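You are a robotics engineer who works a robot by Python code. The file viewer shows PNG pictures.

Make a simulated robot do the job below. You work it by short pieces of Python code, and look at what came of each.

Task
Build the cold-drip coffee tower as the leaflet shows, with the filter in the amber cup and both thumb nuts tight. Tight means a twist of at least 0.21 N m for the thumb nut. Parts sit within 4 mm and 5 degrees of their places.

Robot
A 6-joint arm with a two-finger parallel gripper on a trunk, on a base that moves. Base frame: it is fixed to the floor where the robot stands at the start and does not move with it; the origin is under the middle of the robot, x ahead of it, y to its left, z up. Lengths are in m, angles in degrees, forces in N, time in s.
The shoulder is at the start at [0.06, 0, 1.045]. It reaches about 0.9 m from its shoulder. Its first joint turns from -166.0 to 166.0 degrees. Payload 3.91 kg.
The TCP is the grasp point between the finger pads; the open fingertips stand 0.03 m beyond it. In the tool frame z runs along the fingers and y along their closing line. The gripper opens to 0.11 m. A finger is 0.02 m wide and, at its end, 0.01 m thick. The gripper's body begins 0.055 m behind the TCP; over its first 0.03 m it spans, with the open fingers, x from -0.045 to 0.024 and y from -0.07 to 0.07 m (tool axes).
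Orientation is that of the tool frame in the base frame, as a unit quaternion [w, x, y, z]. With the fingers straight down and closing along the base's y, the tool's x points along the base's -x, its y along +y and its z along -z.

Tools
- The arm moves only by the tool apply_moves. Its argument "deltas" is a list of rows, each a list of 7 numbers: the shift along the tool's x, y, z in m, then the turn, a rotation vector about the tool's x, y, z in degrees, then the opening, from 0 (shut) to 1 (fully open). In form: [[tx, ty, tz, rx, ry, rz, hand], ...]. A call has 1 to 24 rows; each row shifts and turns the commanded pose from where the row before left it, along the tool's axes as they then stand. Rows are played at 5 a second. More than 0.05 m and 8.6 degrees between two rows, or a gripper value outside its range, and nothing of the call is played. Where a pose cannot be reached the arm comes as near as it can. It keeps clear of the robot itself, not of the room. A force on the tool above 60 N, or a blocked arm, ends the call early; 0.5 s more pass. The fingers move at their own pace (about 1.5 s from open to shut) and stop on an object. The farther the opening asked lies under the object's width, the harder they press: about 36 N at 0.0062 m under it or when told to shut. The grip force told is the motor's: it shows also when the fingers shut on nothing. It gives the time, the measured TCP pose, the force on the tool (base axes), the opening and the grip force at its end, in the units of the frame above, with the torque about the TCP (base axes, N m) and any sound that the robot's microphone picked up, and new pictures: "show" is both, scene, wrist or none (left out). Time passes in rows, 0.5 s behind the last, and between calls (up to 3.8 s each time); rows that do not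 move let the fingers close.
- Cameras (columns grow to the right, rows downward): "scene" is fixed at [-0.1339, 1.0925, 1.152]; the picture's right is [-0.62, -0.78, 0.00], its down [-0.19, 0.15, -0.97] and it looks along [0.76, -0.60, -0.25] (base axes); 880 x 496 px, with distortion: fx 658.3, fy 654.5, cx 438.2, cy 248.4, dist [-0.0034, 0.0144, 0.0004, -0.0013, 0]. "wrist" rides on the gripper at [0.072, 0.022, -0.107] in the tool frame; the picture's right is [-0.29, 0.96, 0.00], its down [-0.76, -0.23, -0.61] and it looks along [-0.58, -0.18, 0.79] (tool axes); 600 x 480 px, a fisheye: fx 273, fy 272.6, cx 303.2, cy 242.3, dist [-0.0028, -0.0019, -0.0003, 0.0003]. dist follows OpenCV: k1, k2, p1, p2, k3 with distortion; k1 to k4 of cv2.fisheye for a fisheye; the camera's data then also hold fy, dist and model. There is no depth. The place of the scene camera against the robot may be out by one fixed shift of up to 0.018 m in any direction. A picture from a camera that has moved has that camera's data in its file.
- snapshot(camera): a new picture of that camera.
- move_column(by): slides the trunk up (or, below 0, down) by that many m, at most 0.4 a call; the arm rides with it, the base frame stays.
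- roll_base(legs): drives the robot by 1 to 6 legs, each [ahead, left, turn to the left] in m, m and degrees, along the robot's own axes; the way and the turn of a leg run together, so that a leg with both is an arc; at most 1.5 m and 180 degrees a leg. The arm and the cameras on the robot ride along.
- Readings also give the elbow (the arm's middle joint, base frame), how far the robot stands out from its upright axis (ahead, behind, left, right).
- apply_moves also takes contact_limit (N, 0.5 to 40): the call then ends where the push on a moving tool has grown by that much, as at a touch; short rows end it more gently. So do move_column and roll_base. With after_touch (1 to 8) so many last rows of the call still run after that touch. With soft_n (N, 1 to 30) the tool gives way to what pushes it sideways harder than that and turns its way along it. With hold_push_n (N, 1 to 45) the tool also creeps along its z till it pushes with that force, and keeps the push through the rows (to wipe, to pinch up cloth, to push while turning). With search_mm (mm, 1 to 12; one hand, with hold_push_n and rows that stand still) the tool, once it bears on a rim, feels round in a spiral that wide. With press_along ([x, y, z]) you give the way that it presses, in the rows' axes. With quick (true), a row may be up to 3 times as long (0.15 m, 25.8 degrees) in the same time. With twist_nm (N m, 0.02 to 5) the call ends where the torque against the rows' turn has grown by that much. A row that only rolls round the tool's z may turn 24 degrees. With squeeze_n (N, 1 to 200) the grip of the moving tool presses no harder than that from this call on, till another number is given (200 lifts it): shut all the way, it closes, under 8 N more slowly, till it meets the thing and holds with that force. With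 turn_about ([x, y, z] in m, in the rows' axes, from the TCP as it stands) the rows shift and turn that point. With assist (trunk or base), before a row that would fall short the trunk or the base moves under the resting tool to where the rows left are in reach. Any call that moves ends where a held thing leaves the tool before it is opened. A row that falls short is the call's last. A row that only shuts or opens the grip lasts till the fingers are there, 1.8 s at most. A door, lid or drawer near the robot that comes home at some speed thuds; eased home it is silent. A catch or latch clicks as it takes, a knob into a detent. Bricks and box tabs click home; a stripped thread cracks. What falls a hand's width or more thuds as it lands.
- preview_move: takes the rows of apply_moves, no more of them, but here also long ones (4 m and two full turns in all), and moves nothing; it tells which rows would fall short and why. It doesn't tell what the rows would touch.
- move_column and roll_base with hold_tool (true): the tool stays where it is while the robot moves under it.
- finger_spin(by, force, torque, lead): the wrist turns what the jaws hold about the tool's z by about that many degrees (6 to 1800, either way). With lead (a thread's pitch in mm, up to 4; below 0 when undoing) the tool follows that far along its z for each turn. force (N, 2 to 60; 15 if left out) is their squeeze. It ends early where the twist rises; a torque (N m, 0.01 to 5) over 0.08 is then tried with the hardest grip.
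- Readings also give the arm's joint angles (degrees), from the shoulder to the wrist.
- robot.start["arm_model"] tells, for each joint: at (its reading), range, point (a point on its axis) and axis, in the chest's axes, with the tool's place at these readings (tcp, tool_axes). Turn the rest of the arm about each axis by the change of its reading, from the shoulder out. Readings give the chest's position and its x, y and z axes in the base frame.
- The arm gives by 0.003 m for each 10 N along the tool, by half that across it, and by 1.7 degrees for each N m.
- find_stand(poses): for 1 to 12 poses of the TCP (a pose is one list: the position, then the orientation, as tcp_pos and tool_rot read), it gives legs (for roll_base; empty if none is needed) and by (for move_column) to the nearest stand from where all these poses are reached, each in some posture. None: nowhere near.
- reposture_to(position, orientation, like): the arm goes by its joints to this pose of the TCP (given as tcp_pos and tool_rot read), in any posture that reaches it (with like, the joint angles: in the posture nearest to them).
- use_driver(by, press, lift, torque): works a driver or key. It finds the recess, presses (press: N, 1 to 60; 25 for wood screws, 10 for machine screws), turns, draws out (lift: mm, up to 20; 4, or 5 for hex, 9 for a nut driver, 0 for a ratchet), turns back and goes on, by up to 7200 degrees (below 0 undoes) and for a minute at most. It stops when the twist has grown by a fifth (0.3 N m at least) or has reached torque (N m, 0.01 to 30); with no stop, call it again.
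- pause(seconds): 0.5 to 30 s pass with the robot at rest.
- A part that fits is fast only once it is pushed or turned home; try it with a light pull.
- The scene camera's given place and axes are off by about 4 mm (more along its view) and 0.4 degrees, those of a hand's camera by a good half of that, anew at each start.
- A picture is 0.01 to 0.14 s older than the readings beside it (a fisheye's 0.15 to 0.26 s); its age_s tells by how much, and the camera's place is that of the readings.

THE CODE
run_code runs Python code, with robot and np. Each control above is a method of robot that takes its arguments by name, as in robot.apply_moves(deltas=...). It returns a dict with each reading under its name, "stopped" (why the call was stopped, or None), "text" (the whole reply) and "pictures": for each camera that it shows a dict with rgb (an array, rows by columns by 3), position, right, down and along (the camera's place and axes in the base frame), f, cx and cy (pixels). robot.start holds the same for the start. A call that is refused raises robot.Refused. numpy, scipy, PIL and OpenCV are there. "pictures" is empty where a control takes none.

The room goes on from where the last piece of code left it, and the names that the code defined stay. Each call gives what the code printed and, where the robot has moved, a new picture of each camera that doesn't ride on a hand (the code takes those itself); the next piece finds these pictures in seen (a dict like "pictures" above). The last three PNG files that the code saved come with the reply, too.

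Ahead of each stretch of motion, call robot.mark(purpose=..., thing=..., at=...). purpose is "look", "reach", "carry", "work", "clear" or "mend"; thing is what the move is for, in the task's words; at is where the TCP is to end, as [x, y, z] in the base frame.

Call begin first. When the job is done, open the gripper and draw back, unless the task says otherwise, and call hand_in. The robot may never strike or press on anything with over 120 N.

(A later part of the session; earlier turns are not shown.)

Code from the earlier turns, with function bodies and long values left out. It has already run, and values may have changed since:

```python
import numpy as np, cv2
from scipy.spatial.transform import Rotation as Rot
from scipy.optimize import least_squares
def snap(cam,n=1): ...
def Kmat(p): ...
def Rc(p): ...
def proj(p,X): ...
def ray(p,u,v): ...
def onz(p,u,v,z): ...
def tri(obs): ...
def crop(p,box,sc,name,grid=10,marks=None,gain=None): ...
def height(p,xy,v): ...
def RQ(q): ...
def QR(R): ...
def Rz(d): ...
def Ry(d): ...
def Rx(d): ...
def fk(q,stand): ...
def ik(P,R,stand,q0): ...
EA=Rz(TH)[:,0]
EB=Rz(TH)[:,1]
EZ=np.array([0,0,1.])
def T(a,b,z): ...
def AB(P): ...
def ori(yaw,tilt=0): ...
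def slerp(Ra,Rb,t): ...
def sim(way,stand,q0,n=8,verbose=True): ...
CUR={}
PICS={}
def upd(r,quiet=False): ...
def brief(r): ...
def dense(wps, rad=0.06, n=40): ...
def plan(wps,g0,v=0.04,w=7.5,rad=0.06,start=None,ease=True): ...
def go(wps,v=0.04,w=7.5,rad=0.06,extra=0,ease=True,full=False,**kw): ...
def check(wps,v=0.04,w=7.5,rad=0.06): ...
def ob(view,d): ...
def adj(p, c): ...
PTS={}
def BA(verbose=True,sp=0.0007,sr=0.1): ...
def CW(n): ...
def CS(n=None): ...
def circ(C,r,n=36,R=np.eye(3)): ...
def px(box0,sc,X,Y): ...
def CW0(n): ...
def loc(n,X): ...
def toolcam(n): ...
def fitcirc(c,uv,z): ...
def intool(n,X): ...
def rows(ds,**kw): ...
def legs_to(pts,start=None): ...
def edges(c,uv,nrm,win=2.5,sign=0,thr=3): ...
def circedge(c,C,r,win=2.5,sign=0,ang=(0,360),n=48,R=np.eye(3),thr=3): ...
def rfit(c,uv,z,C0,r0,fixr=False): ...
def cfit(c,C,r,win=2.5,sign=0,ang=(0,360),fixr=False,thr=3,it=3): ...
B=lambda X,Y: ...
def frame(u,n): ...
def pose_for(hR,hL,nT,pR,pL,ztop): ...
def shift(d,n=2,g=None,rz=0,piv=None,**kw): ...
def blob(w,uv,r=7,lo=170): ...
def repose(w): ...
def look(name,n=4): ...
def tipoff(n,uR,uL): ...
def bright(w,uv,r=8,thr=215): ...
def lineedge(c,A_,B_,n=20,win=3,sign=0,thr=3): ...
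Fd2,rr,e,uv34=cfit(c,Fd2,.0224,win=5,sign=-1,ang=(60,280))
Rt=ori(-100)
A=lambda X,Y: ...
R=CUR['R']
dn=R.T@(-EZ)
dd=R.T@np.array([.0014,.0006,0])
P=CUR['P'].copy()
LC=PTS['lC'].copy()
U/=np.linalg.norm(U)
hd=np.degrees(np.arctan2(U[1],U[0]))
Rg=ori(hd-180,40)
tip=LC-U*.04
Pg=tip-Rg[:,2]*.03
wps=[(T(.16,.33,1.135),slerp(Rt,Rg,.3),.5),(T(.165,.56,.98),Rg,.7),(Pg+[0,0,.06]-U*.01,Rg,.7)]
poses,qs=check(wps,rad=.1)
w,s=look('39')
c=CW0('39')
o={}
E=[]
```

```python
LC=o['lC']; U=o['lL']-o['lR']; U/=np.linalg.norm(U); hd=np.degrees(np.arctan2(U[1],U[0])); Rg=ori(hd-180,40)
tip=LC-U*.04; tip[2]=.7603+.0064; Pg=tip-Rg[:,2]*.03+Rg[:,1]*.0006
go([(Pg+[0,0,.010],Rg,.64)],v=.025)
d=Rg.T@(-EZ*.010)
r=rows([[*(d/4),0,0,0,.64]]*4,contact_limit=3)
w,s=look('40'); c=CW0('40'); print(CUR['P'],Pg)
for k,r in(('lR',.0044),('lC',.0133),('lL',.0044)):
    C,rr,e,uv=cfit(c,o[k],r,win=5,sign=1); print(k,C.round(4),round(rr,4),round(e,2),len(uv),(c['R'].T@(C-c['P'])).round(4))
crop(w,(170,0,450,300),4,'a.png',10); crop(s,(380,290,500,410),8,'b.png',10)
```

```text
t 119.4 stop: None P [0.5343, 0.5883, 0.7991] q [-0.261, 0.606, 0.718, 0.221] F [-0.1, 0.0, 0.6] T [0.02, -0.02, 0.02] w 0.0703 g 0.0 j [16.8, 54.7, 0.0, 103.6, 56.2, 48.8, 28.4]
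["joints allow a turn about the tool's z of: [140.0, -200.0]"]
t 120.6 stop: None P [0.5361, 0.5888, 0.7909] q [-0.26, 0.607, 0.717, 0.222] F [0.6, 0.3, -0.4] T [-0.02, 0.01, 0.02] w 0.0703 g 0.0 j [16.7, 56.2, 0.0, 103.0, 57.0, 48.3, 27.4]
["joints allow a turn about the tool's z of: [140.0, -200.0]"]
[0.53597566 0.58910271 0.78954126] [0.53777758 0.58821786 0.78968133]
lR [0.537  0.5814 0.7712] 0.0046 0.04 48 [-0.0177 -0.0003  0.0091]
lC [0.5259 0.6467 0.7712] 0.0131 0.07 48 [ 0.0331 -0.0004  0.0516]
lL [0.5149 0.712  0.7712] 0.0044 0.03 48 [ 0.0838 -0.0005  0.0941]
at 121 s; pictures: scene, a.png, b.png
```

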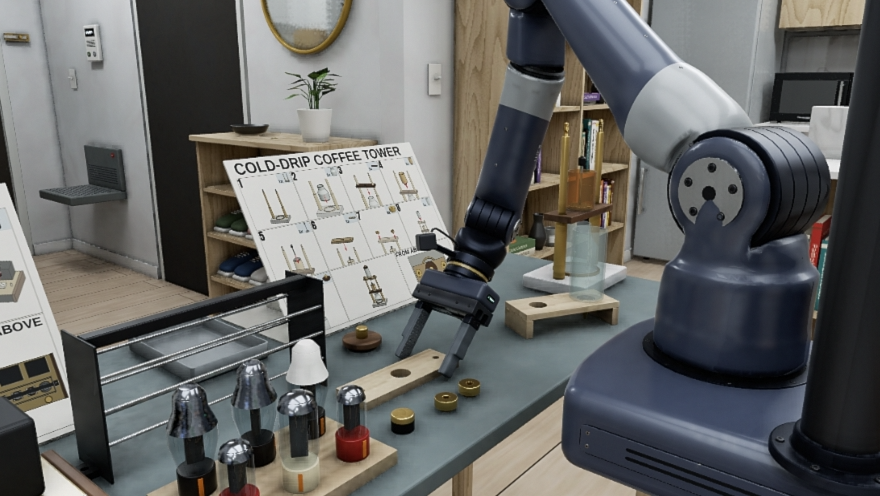

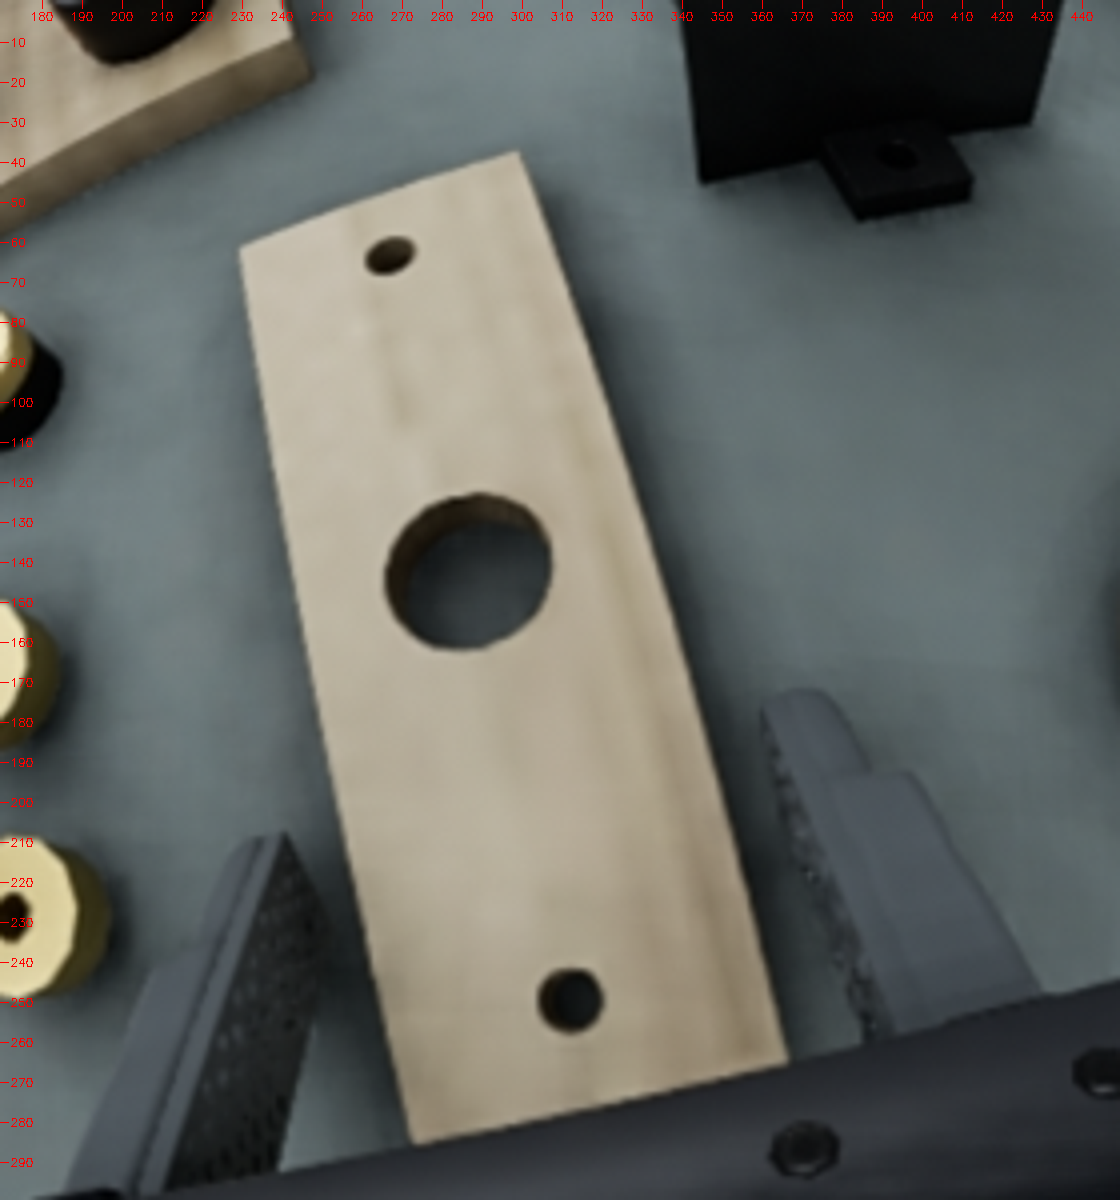

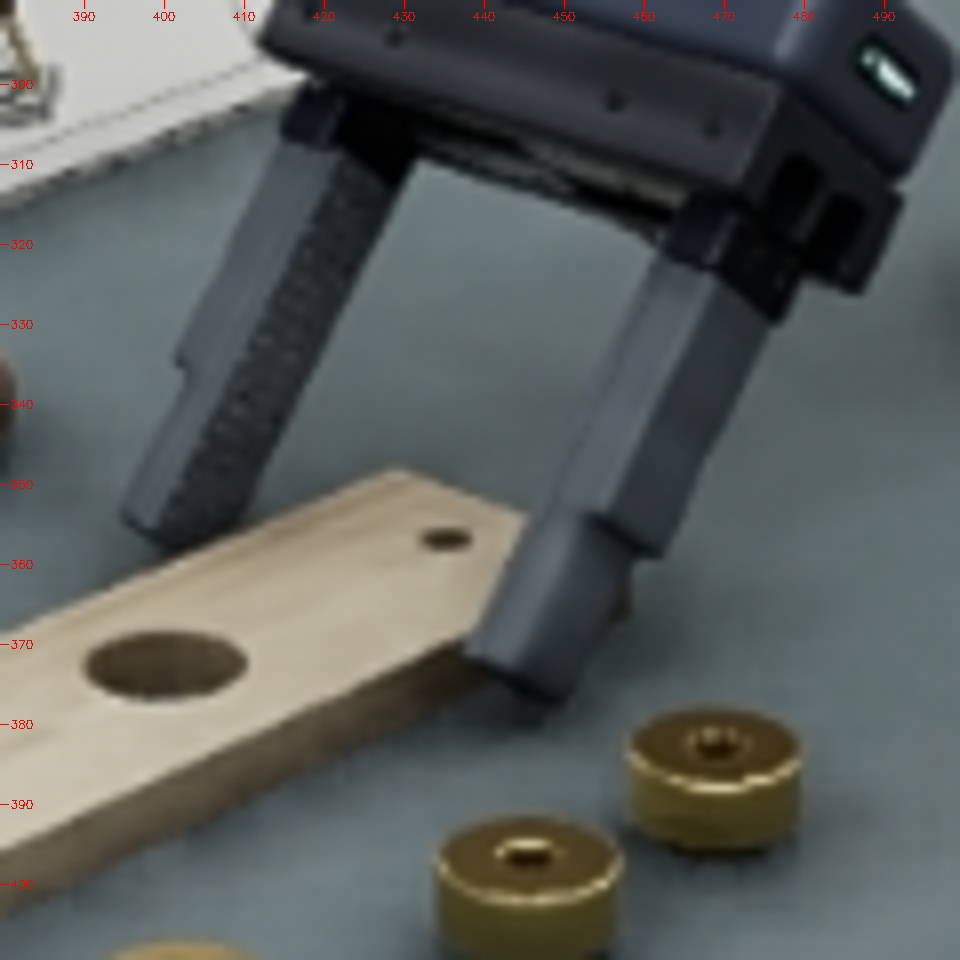

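```python
d=Rg.T@(-EZ*.0015)
rows([[*d,0,0,0,.56],[0,0,0,0,0,0,0]],squeeze_n=200)
w,s=look('41'); c=CW0('41'); UV={}
for k,r in(('lR',.0044),('lC',.0133),('lL',.0044)):
    C,rr,e,uv=cfit(c,o[k],r,win=5,sign=1); UV[k]=uv; print(k,C.round(4),round(rr,4),round(e,2),len(uv))
def holes(z): return [rfit(c,UV[k],z,o[k],.0044)[0] for k in('lR','lL')]
z=min(np.arange(.765,.777,.0002),key=lambda z:abs(np.linalg.norm(np.subtract(*holes(z)))-.1350)); print(z)
hR,hL=[c['R'].T@(X-c['P']) for X in holes(z)]; nT=c['R'].T@EZ; print(hR,hL,nT)
P1,R1=pose_for(hR,hL,nT,PTS['tR'],PTS['tL'],1.072+.012+.012); print(P1,AB(P1))
B2=T(-.32,.32,0); st=CUR['r']['robot x, y, heading']
Pmid=P1-EA*.065+[0,0,.012]; rel=Rz(-12.2)@(Pmid-B2); Pe=np.array([st[0],st[1],0])+Rz(st[2])@rel; Re=Rz(st[2]-12.2)@R1; print(AB(Pe))
wps=[(CUR['P']+[0,0,.07],Rg,0,.04),(T(.18,.50,1.06),slerp(Rg,Re,.5),0),(Pe,Re,0)]
poses,qs=check(wps,v=.04,rad=.1); print(np.round([AB(p) for p,R,g in poses],3).tolist())
print(ik(P1,R1,[*B2[:2],12.2,1.045],qs[-1]))
```

```text
t 121.7 stop: None P [0.536, 0.5886, 0.7904] q [-0.26, 0.607, 0.718, 0.221] F [0.5, 1.4, 3.4] T [-0.01, -0.01, 0.01] w 0.055 g 35.9 j [16.7, 56.4, 0.0, 102.9, 56.9, 48.3, 27.4]
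["joints allow a turn about the tool's z of: [140.0, -200.0]"]
lR [0.5376 0.5824 0.7712] 0.0046 0.05 48
lC [0.5265 0.6487 0.7712] 0.0132 0.06 48
lL [0.5152 0.715  0.7712] 0.0044 0.01 48
0.7705999999999994
[-0.01802117 -0.00053659  0.00951159] [ 0.08539174 -0.0004373   0.09628318] [ 0.64277623  0.00180334 -0.76605187]
[0.68152999 0.07639924 1.11487092] [0.19307318 0.06711379 1.11487092]
[0.17653513 0.32164766 1.12687092]
rows 14 err 0.0 qmin [16. 29. 55. 29. 48. 28.] qmax [ 45.  57. 104.  57. 113.  53.] step [3. 6. 7. 4. 6. 5.]
every row is in reach
[[0.16, 0.6, 0.789], [0.16, 0.6, 0.803], [0.16, 0.6, 0.829], [0.161, 0.593, 0.868], [0.165, 0.578, 0.904], [0.168, 0.56, 0.939], [0.172, 0.542, 0.975], [0.175, 0.522, 1.008], [0.177, 0.497, 1.039], [0.178, 0.466, 1.064], [0.179, 0.432, 1.084], [0.178, 0.396, 1.099], [0.177, 0.359, 1.113], [0.177, 0.334, 1.122], [0.177, 0.322, 1.127]]
(array([ 40.21401933,  49.91579654,  40.20588612,  32.46087925,
       114.59539276,  56.537454  ]), np.float64(3.743161219085782e-13))
at 122 s; pictures: scene
```

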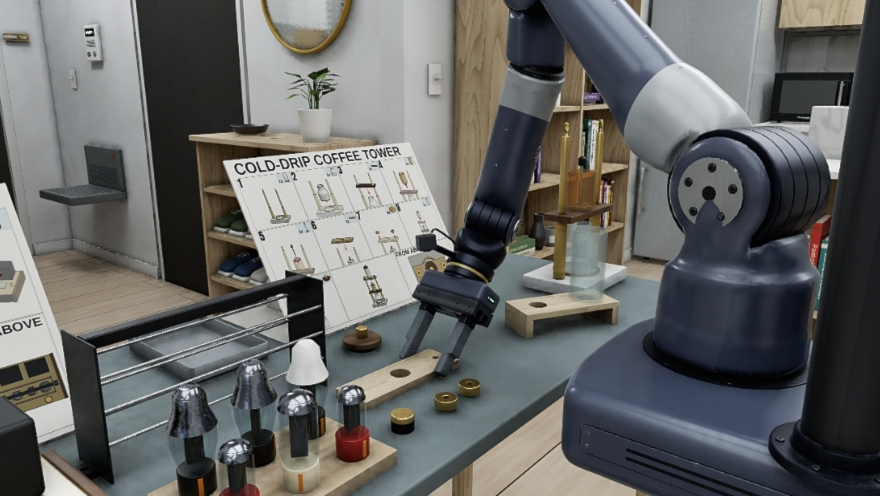

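```python
robot.mark(purpose='carry',thing='light shelf',at=[0.6815,0.0764,1.08])
r=upd(robot.move_column(by=0.1))
w,s=look('42'); crop(w,(170,0,450,300),3,'a.png',20,marks=np.vstack(list(UV.values())))
B2=T(-.32,.29,0); st=CUR['r']['robot x, y, heading']
Pmid=P1-EA*.06+[0,0,.010]; rel=Rz(-12.2)@(Pmid-B2); Pe=np.array([st[0],st[1],0])+Rz(st[2])@rel; Re=Rz(st[2]-12.2)@R1; print(AB(Pe))
wps=[(T(.175,.53,1.07),slerp(Rg,Re,.5),0),(Pe,Re,0)]
poses,qs=check(wps,v=.04,rad=.1); print(np.round([AB(p) for p,R,g in poses],3).tolist())
print(ik(P1,R1,[*B2[:2],12.2,1.145],qs[-1]))
```

```text
time_s: 123.5
tcp_pos: [0.5372, 0.5908, 0.8887]
tool_rot: [-0.261, 0.606, 0.718, 0.22]
force: [0.4, 0.4, -0.1]
ft_torque: [-0.03, 0.0, 0.03]
gripper_width: 0.055
grasp_force: 35.7
joint angles: [16.6, 56.3, 0.0, 102.9, 56.9, 48.2, 27.6]
elbow: [0.467, 0.467, 1.3717]
trunk travel left (down, up): [-0.585, 0.005]
robot x, y, heading: [0.1181, 0.4673, 13.0]
stands out: [0.486, 0.296, 0.296, 0.296]
chest position: [0.1231, 0.4684, 1.1439]
chest axes: [[0.9739, 0.2271, -0.0009], [-0.2271, 0.9739, -0.0002], [0.0008, 0.0004, 1.0]]
[0.18111578 0.35171454 1.12487092]
rows 12 err 0.0 qmin [16. 36. 69. 28. 48. 28.] qmax [ 42.  56. 103.  57.  97.  46.] step [3. 5. 6. 4. 6. 4.]
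every row is in reach
[[0.16, 0.599, 0.889], [0.161, 0.595, 0.9], [0.163, 0.586, 0.923], [0.166, 0.573, 0.957], [0.169, 0.56, 0.991], [0.171, 0.542, 1.024], [0.174, 0.519, 1.052], [0.176, 0.49, 1.075], [0.177, 0.457, 1.092], [0.179, 0.422, 1.103], [0.18, 0.387, 1.114], [0.181, 0.363, 1.121], [0.181, 0.352, 1.125]]
(array([37.94128698, 50.86767075, 56.030426  , 30.70695572, 99.1038728 ,
       49.38605521]), np.float64(3.5820400413468826e-13))
at 124 s; pictures: scene, a.png
```

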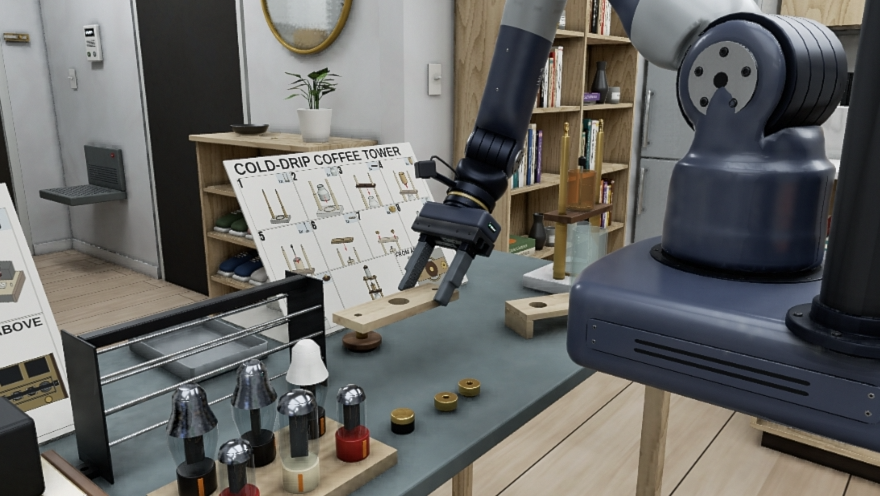

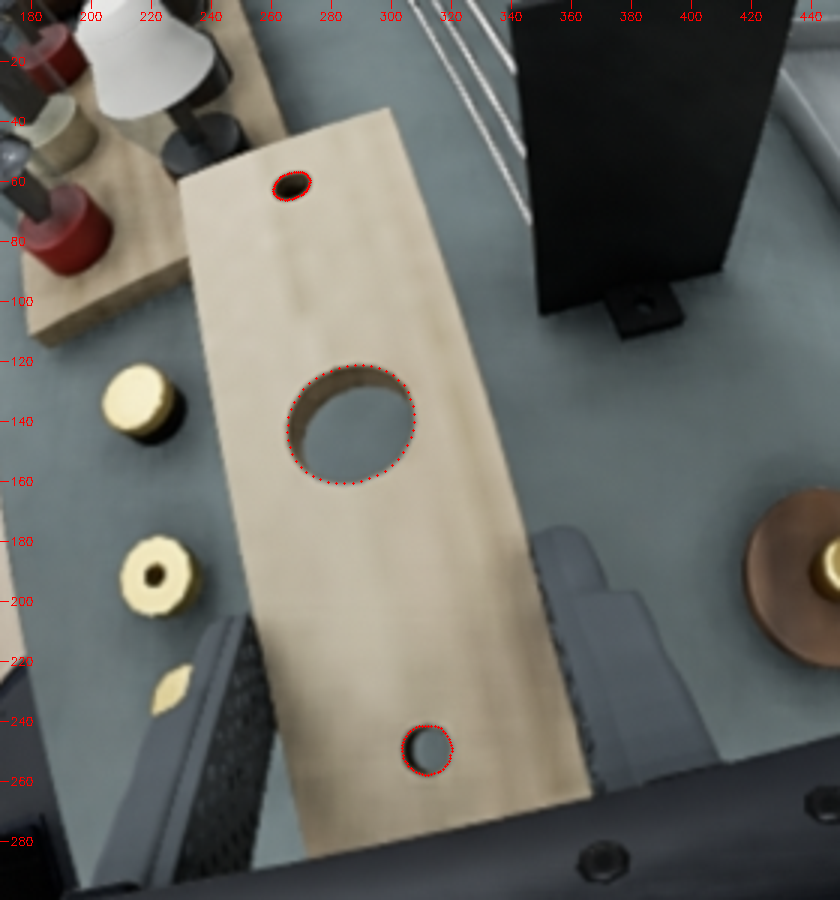

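```python
go(wps,v=.04,rad=.1)
assert CUR['P'][2]>1.119
L=legs_to([(*B2[:2],12.2)]); print(L)
r=upd(robot.roll_base(legs=L))
w,s=look('43'); m=proj(CW0('43'),[PTS[k] for k in('tL','tR','sL','sR','bNL','bNR','bFL','bFR')])
crop(w,(190,20,470,300),4,'a.png',10,marks=np.vstack([m]+list(UV.values()))); crop(s,(530,20,680,160),7,'b.png',10)
```

```text
t 126.5 stop: None P [0.6079, 0.3508, 1.1255] q [-0.267, 0.582, 0.738, 0.212] F [-0.3, 0.1, -0.6] T [-0.01, 0.0, -0.03] w 0.055 g 35.8 j [42.7, 42.4, 0.0, 69.0, 28.3, 97.3, 43.2]
["joints allow a turn about the tool's z of: [120.0, -210.0]"]
[[-0.04681903020784384, -0.2779564482866752, -0.8000000000000007]]
time_s: 128.5
tcp_pos: [0.6203, 0.0721, 1.1262]
tool_rot: [-0.266, 0.586, 0.735, 0.214]
force: [-0.8, 1.0, 0.0]
ft_torque: [-0.01, 0.02, -0.01]
gripper_width: 0.055
grasp_force: 36.0
joint angles: [42.6, 42.3, 0.0, 69.1, 28.3, 97.2, 43.2]
elbow: [0.3842, 0.0951, 1.433]
trunk travel left (down, up): [-0.585, 0.005]
robot x, y, heading: [0.138, 0.1918, 12.2]
stands out: [0.503, 0.296, 0.296, 0.422]
chest position: [0.1359, 0.1947, 1.145]
chest axes: [[0.9769, 0.2137, -0.0007], [-0.2137, 0.9769, -0.0002], [0.0007, 0.0004, 1.0]]
at 128 s; pictures: scene, a.png, b.png
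```

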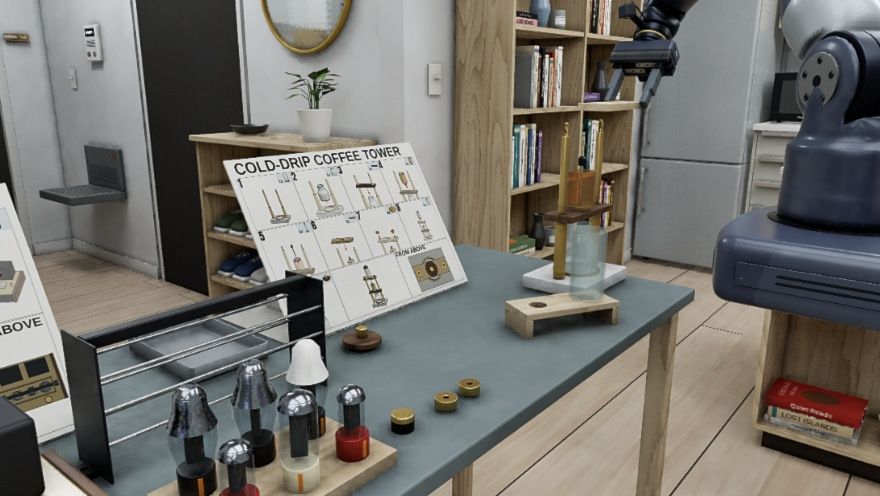

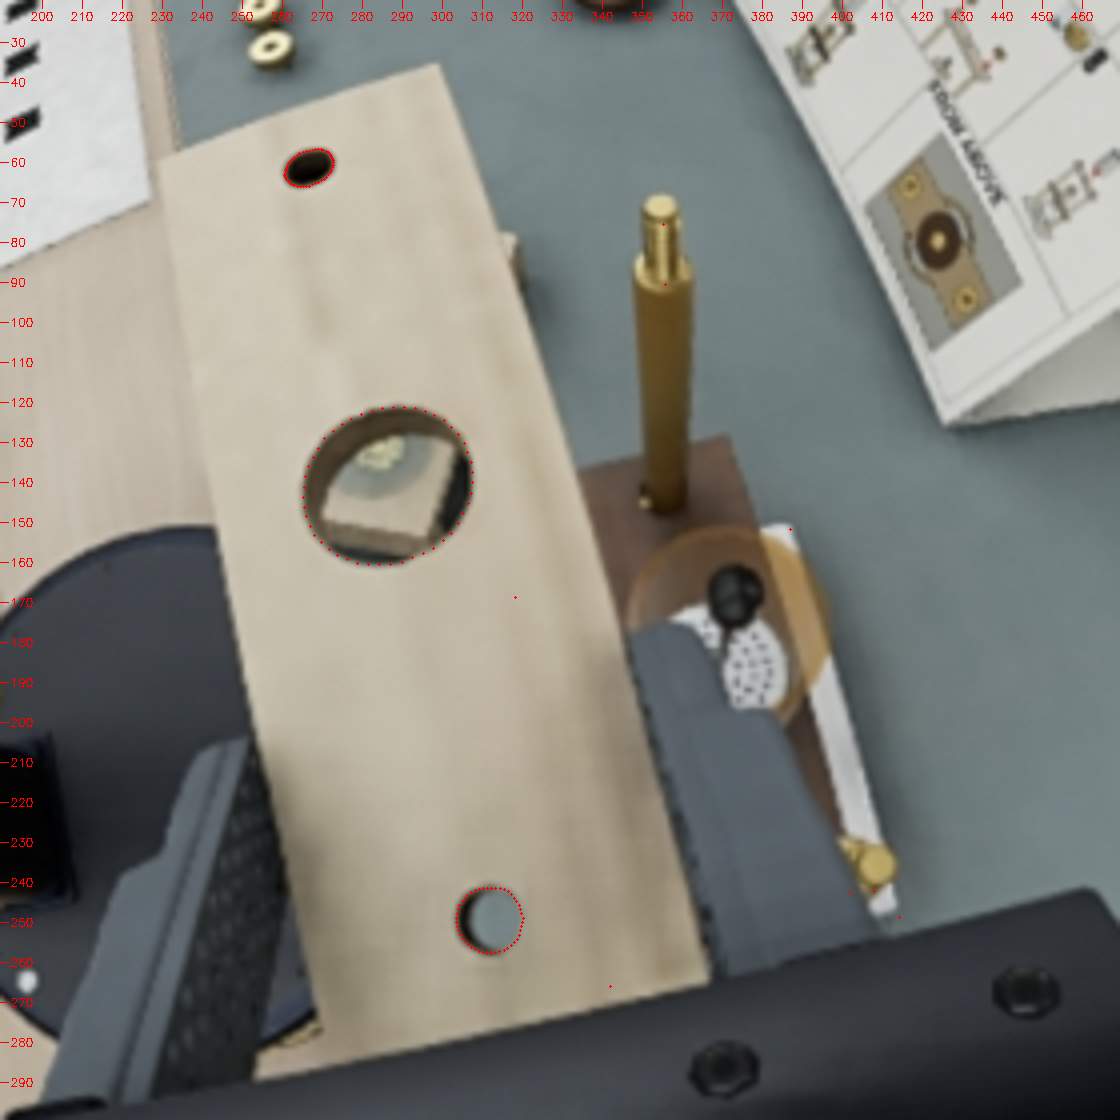

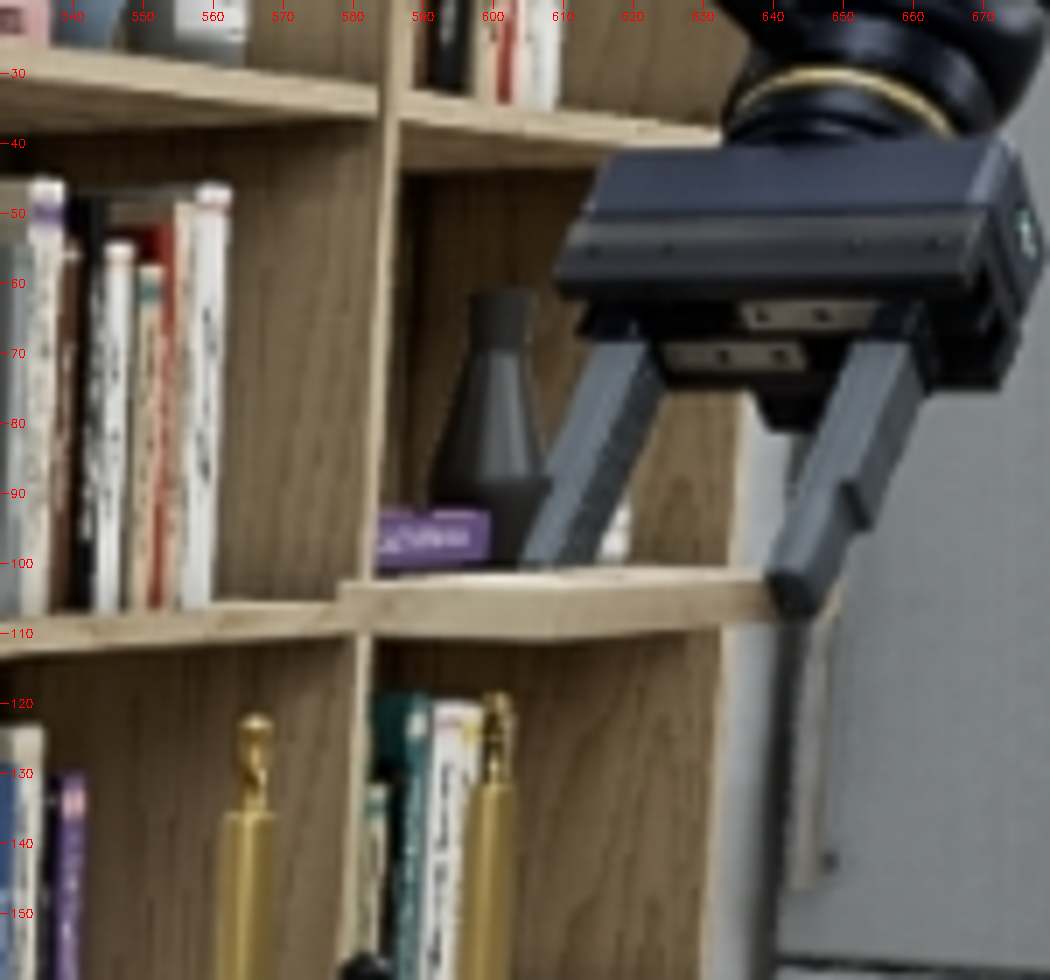

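```python
print(PICS['43'][0]['P'])
w,s=look('43',6); c=CW0('43'); print(c['P'])
tL,r1,e1,u1=cfit(c,onz(c,354.7,70.7,1.0722),.0031,win=2,sign=-1); tR,r2,e2,u2=cfit(c,onz(c,408.7,235.3,1.0722),.0031,win=2,sign=-1)
print(tL,r1,e1,tR,r2,e2,np.linalg.norm(tL-tR))
crop(w,(335,55,375,100),20,'a.png',5,marks=u1); crop(w,(390,215,430,260),20,'b.png',5,marks=u2)
```

```text
[0.62048088 0.07256813 1.12621042]
[0.62048088 0.07256813 1.12621042]
[0.65318273 0.20554328 1.0722    ] 0.002865321895410102 0.08040652110620408 [0.68331641 0.07319988 1.0722    ] 0.002872029580390121 0.10618034186686141 0.1357306596575986
at 128 s; pictures: a.png, b.png
```

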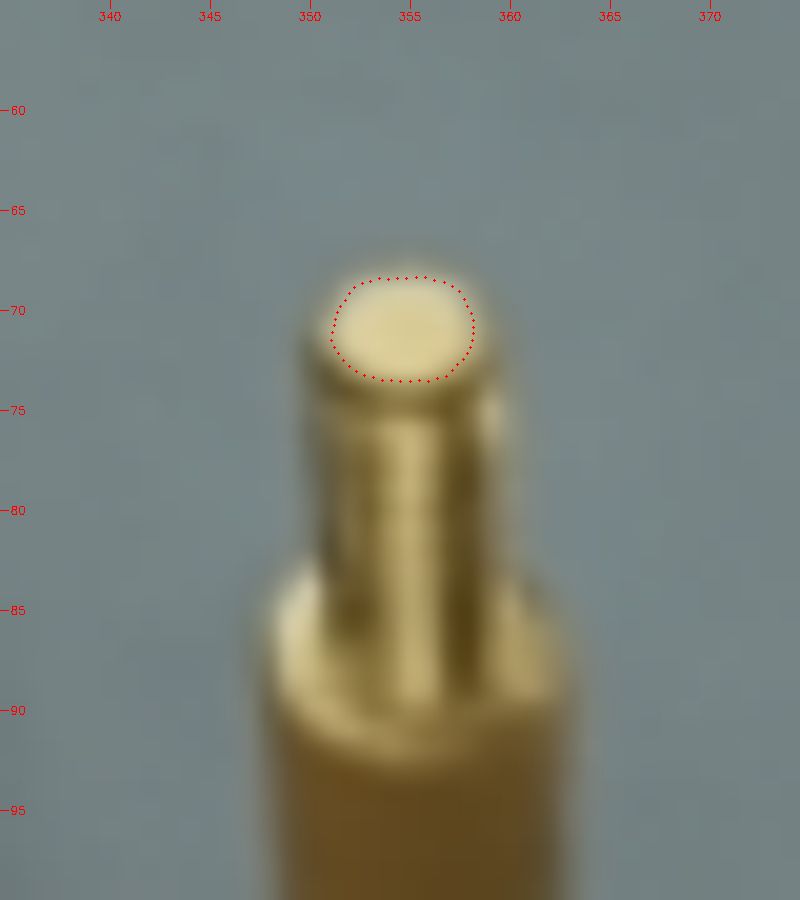

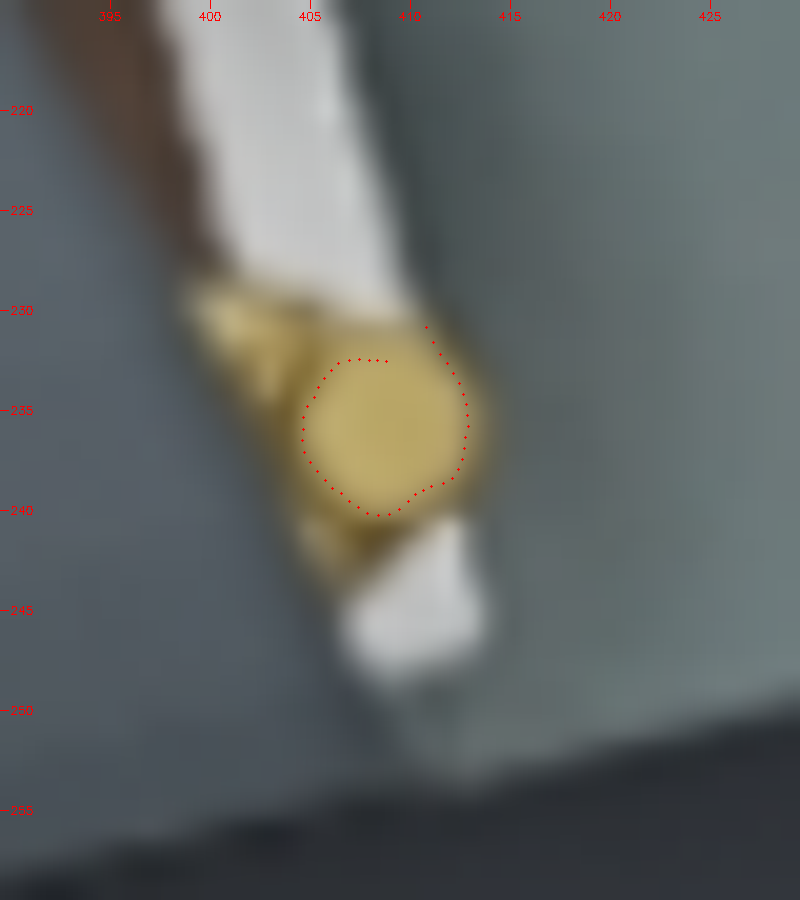

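```python
uL=proj(c,tL)[0]; uR=proj(c,tR)[0]
zt_=min(np.arange(1.065,1.08,.0002),key=lambda z:abs(np.linalg.norm(onz(c,*uL,z)-onz(c,*uR,z))-.135)); tL,tR=onz(c,*uL,zt_),onz(c,*uR,zt_); print(zt_,tL,tR)
print('holes',c['P']+c['R']@hR,c['P']+c['R']@hL)
P1,R1=pose_for(hR,hL,nT,tR,tL,zt_+.012+.004); print(P1,np.degrees(Rot.from_matrix(R1@CUR['R'].T).as_rotvec()))
go([(P1+[0,0,.010],R1,0,.01),(P1,R1,0)],v=.02,extra=2)
w,s=look('44',6); c=CW0('44')
m=np.vstack([proj(c,circ(tR,.0029,16)),proj(c,circ(c['P']+c['R']@hR-EZ*.012,.0044,24))])
crop(w,(292,230,332,270),20,'b.png',5,marks=m); crop(w,(190,20,470,300),4,'a.png',10); crop(s,(540,90,630,150),12,'c.png',10)
```

```text
1.073199999999999 [0.65314599 0.2047714  1.0732    ] [0.68311354 0.07314805 1.0732    ]
holes [0.62172309 0.06491921 1.10735646] [0.59201671 0.19660438 1.10704821]
[0.68189084 0.08075672 1.10807092] [0.11050847 0.10432223 0.11381952]
t 130.1 stop: None P [0.6802, 0.0802, 1.1056] q [-0.265, 0.588, 0.734, 0.215] F [0.5, -0.5, -0.3] T [-0.07, 0.0, 0.0] w 0.055 g 36.3 j [38.9, 51.1, 0.0, 57.0, 30.3, 98.4, 48.0]
['mean force: [0.16, -0.06, -0.92]', "joints allow a turn about the tool's z of: [120.0, -220.0]"]
at 130 s; pictures: scene, b.png, a.png, c.png
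```

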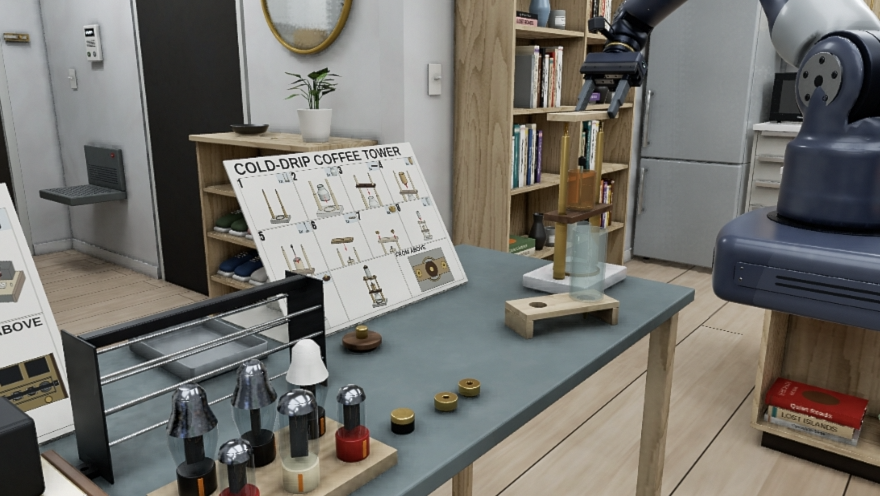

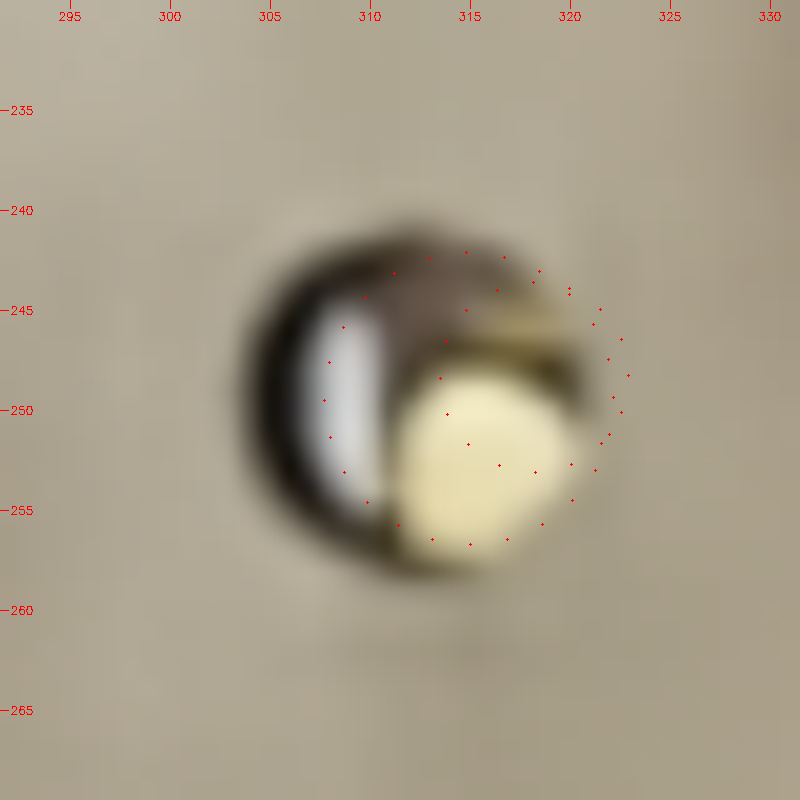

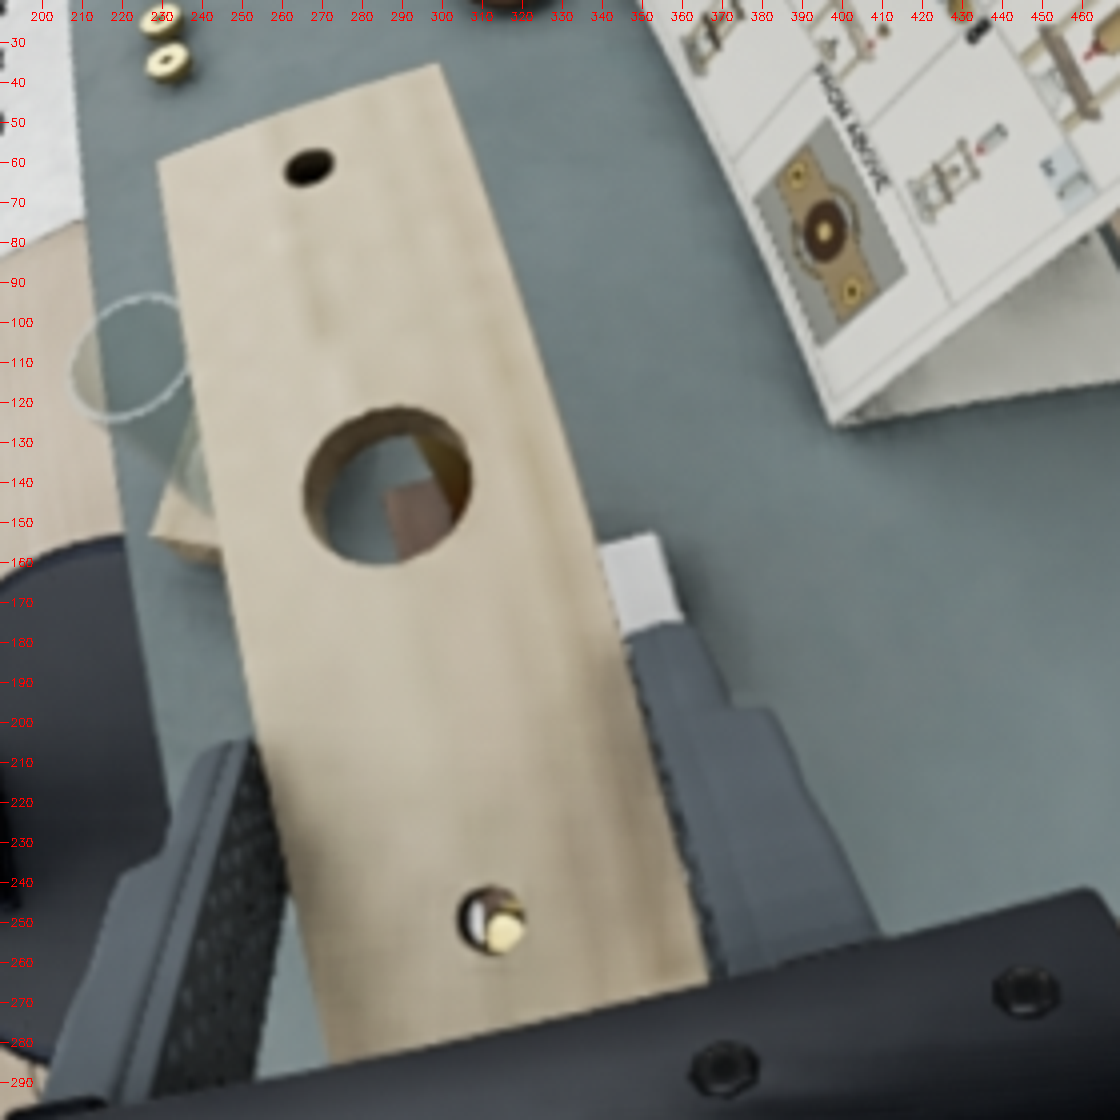

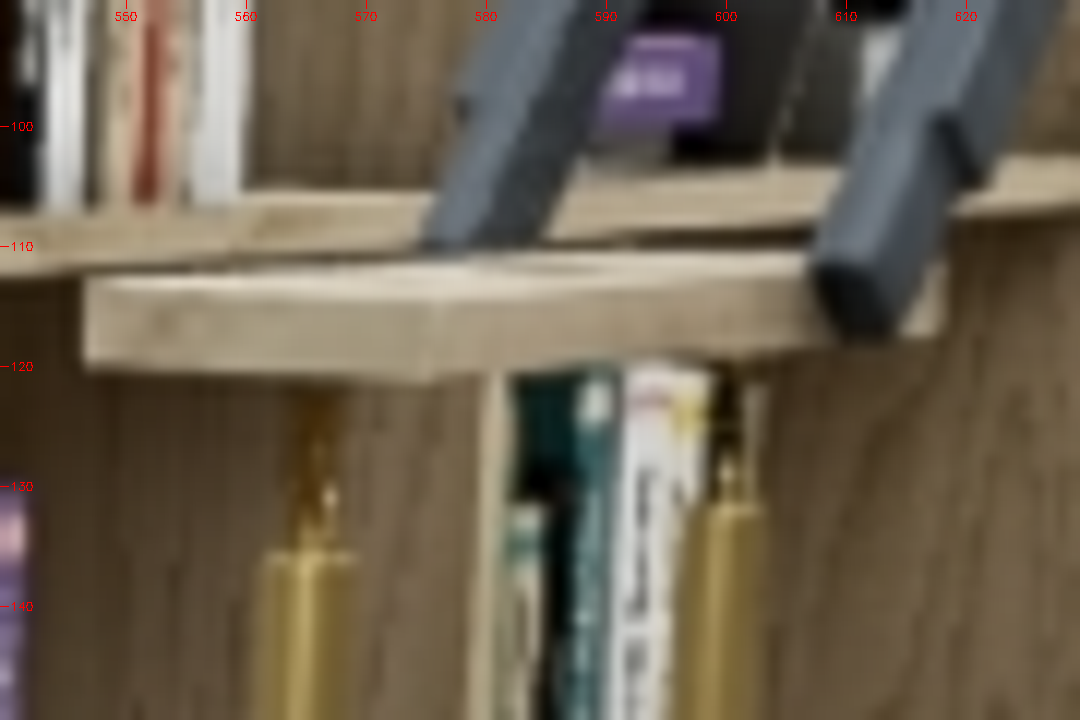

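```python
def track(pa,pb,uv,guess,h=7,s=5):
    f=lambda p:cv2.resize(cv2.cvtColor(p['rgb'],cv2.COLOR_RGB2GRAY).astype(np.float32),None,fx=4,fy=4,interpolation=cv2.INTER_CUBIC)
    a,b=f(pa),f(pb); u,v=[int(round((x+.5)*4-.5)) for x in uv]; U,V=[int(round((x+.5)*4-.5)) for x in guess]
    r=cv2.matchTemplate(b[V-4*(h+s):V+4*(h+s)+1,U-4*(h+s):U+4*(h+s)+1],a[v-4*h:v+4*h+1,u-4*h:u+4*h+1],cv2.TM_CCOEFF_NORMED)
    _,mx,_,l=cv2.minMaxLoc(r); return (uv[0]+(U-4*s+l[0]-u)/4,uv[1]+(V-4*s+l[1]-v)/4),mx
c43=CW0('43'); A=lambda X,Y:px((190,20),4,X,Y)
X=[];u=[]
for q,z in((A(270,47),.7748),(A(946,424),.765),(A(793,522),.7874),(A(938,241),.84),(A(1076,37),.93)):
    x=onz(c43,*q,z); g=proj(c,x)[0]; t,mx=track(c43,c,q,g,h=6); print(np.round(t,1),np.round(g,1),round(mx,2)); X.append(x);u.append(t)
X=X[:3]+[tR]; u=u[:3]+[(315.9,252.7)]
def pnp(c,X,u,wt=None):
    wt=np.ones(len(X)) if wt is None else np.array(wt)
    s=least_squares(lambda x:np.r_[((proj(adj(c,x),X)-u)*wt[:,None]).ravel()/.3,x[:3]/.002,x[3:]/np.radians(.2)],np.zeros(6),x_scale=1e-3); print('pnp',(s.x*np.r_[[1e3]*3,[57.3]*3]).round(2),(proj(adj(c,s.x),X)-u).round(1).tolist()); return adj(c,s.x)
a=pnp(c,X,u)
for t,h in((tR,hR),(tL,hL)):
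    tt=c['position']+Rc(c).T@(Rc(a)@(t-a['position'])); print(((AB(tt)-AB(c['P']+c['R']@h-EZ*.012))*1e3).round(2))
```

```text
[231.   34.5] [231.   33.9] 0.98
[397.8 125.5] [398.4 123.8] 0.98
[354.2 152.5] [354.9 150.6] 0.96
[395.5  77.2] [393.2  75.5] 0.98
[429.2  21.5] [427.7  19.4] 0.99
pnp [ 1.1  -2.56 -0.7   0.02  0.08 -0.19] [[-0.1, 0.1], [0.2, 0.0], [-0.0, -0.1], [0.0, -0.0]]
[-0.26 -2.   -2.82]
[-0.4  -2.01 -2.55]
at 130 s; pictures: none, as the robot has not moved
```

```python
R=CUR['R']; d=R.T@(-EA*.0002-EB*.0017-EZ*.001)
rows([[*(d/2),0,0,0,0]]*2+[[0,0,0,0,0,0,0]]*2)
w,s=look('45',6); c=CW0('45')
m=proj(c,circ(c['P']+c['R']@hR-EZ*.0135,.0029,24))
crop(w,(292,230,332,270),20,'b.png',5,marks=m)
```

```text
t 131.0 stop: None P [0.6815, 0.0786, 1.1062] q [-0.265, 0.588, 0.734, 0.215] F [-0.5, 0.1, -0.3] T [-0.05, -0.01, 0.02] w 0.055 g 35.9 j [39.0, 51.2, 0.0, 56.8, 30.2, 98.5, 47.9]
['mean force: [-0.12, 0.35, -0.71]', "joints allow a turn about the tool's z of: [120.0, -220.0]"]
at 131 s; pictures: scene, b.png
```

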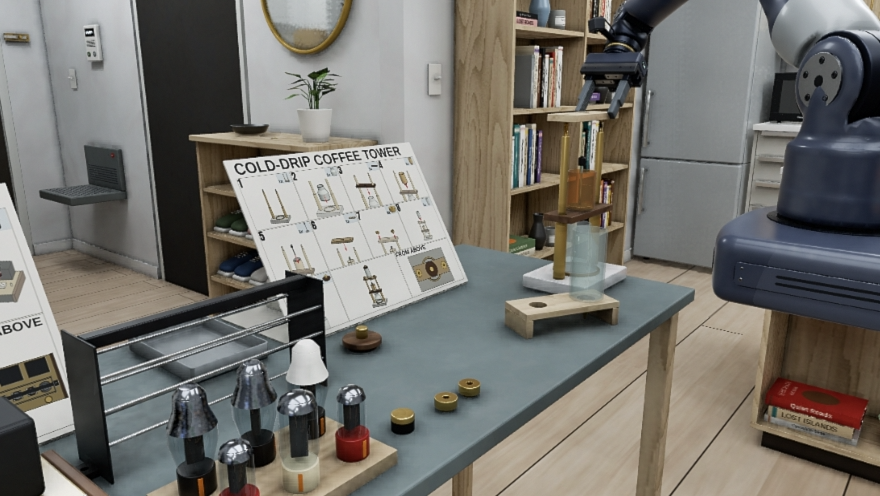

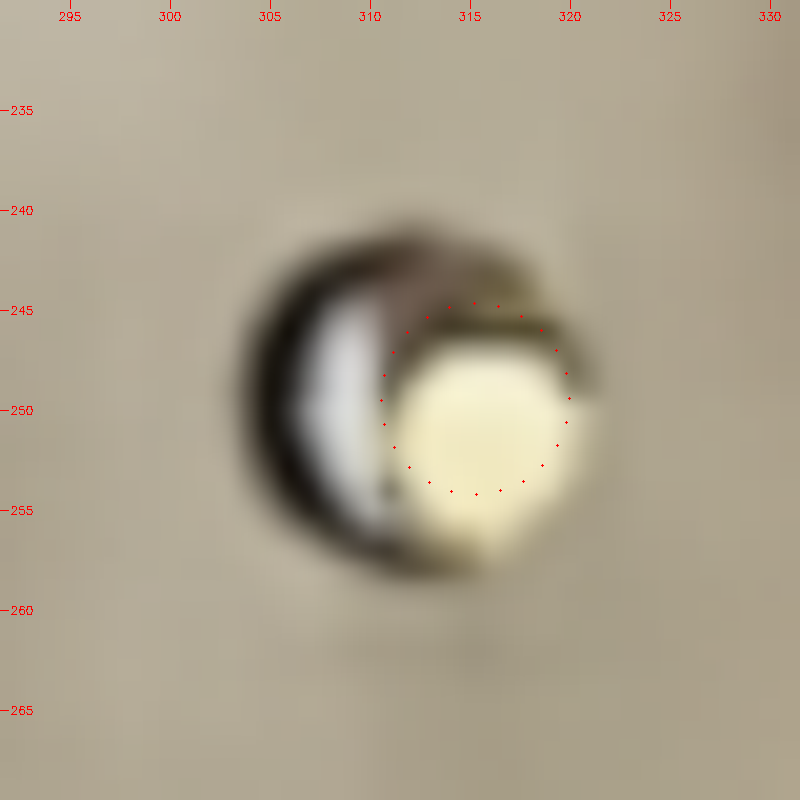

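```python
R=CUR['R']; dn=R.T@(-EZ); d=R.T@(-EB*.0006)
r=rows([[*(d+dn*.001),0,0,0,0]]+[[*(dn*.001),0,0,0,0]]*4+[[*(dn*.003),0,0,0,0]]*6+[[*(dn*.001),0,0,0,0]]*7,contact_limit=5)
w,s=look('46',4); c=CW0('46')
crop(w,(190,20,470,300),4,'a.png',10,marks=np.vstack(list(UV.values()))); crop(w,(287,225,337,275),16,'b.png',5); crop(s,(540,90,630,150),12,'c.png',10)
```

```text
t 133.0 stop: stopped in row 8: the force on the tool changed by as much as was asked; the commanded pose now lies on the row's line, as far along as the tool got P [0.6822, 0.0758, 1.0983] q [-0.266, 0.587, 0.735, 0.213] F [0.1, -2.0, -1.1] T [-0.1, -0.04, -0.01] w 0.055 g 36.5 j [38.9, 51.9, 0.0, 56.9, 30.1, 97.8, 47.6]
["joints allow a turn about the tool's z of: [120.0, -220.0]", "stopped in row 8: the force on the tool changed by as much as was asked; the commanded pose now lies on the row's line, as far along as the tool got"]
at 133 s; pictures: scene, a.png, b.png, c.png
```

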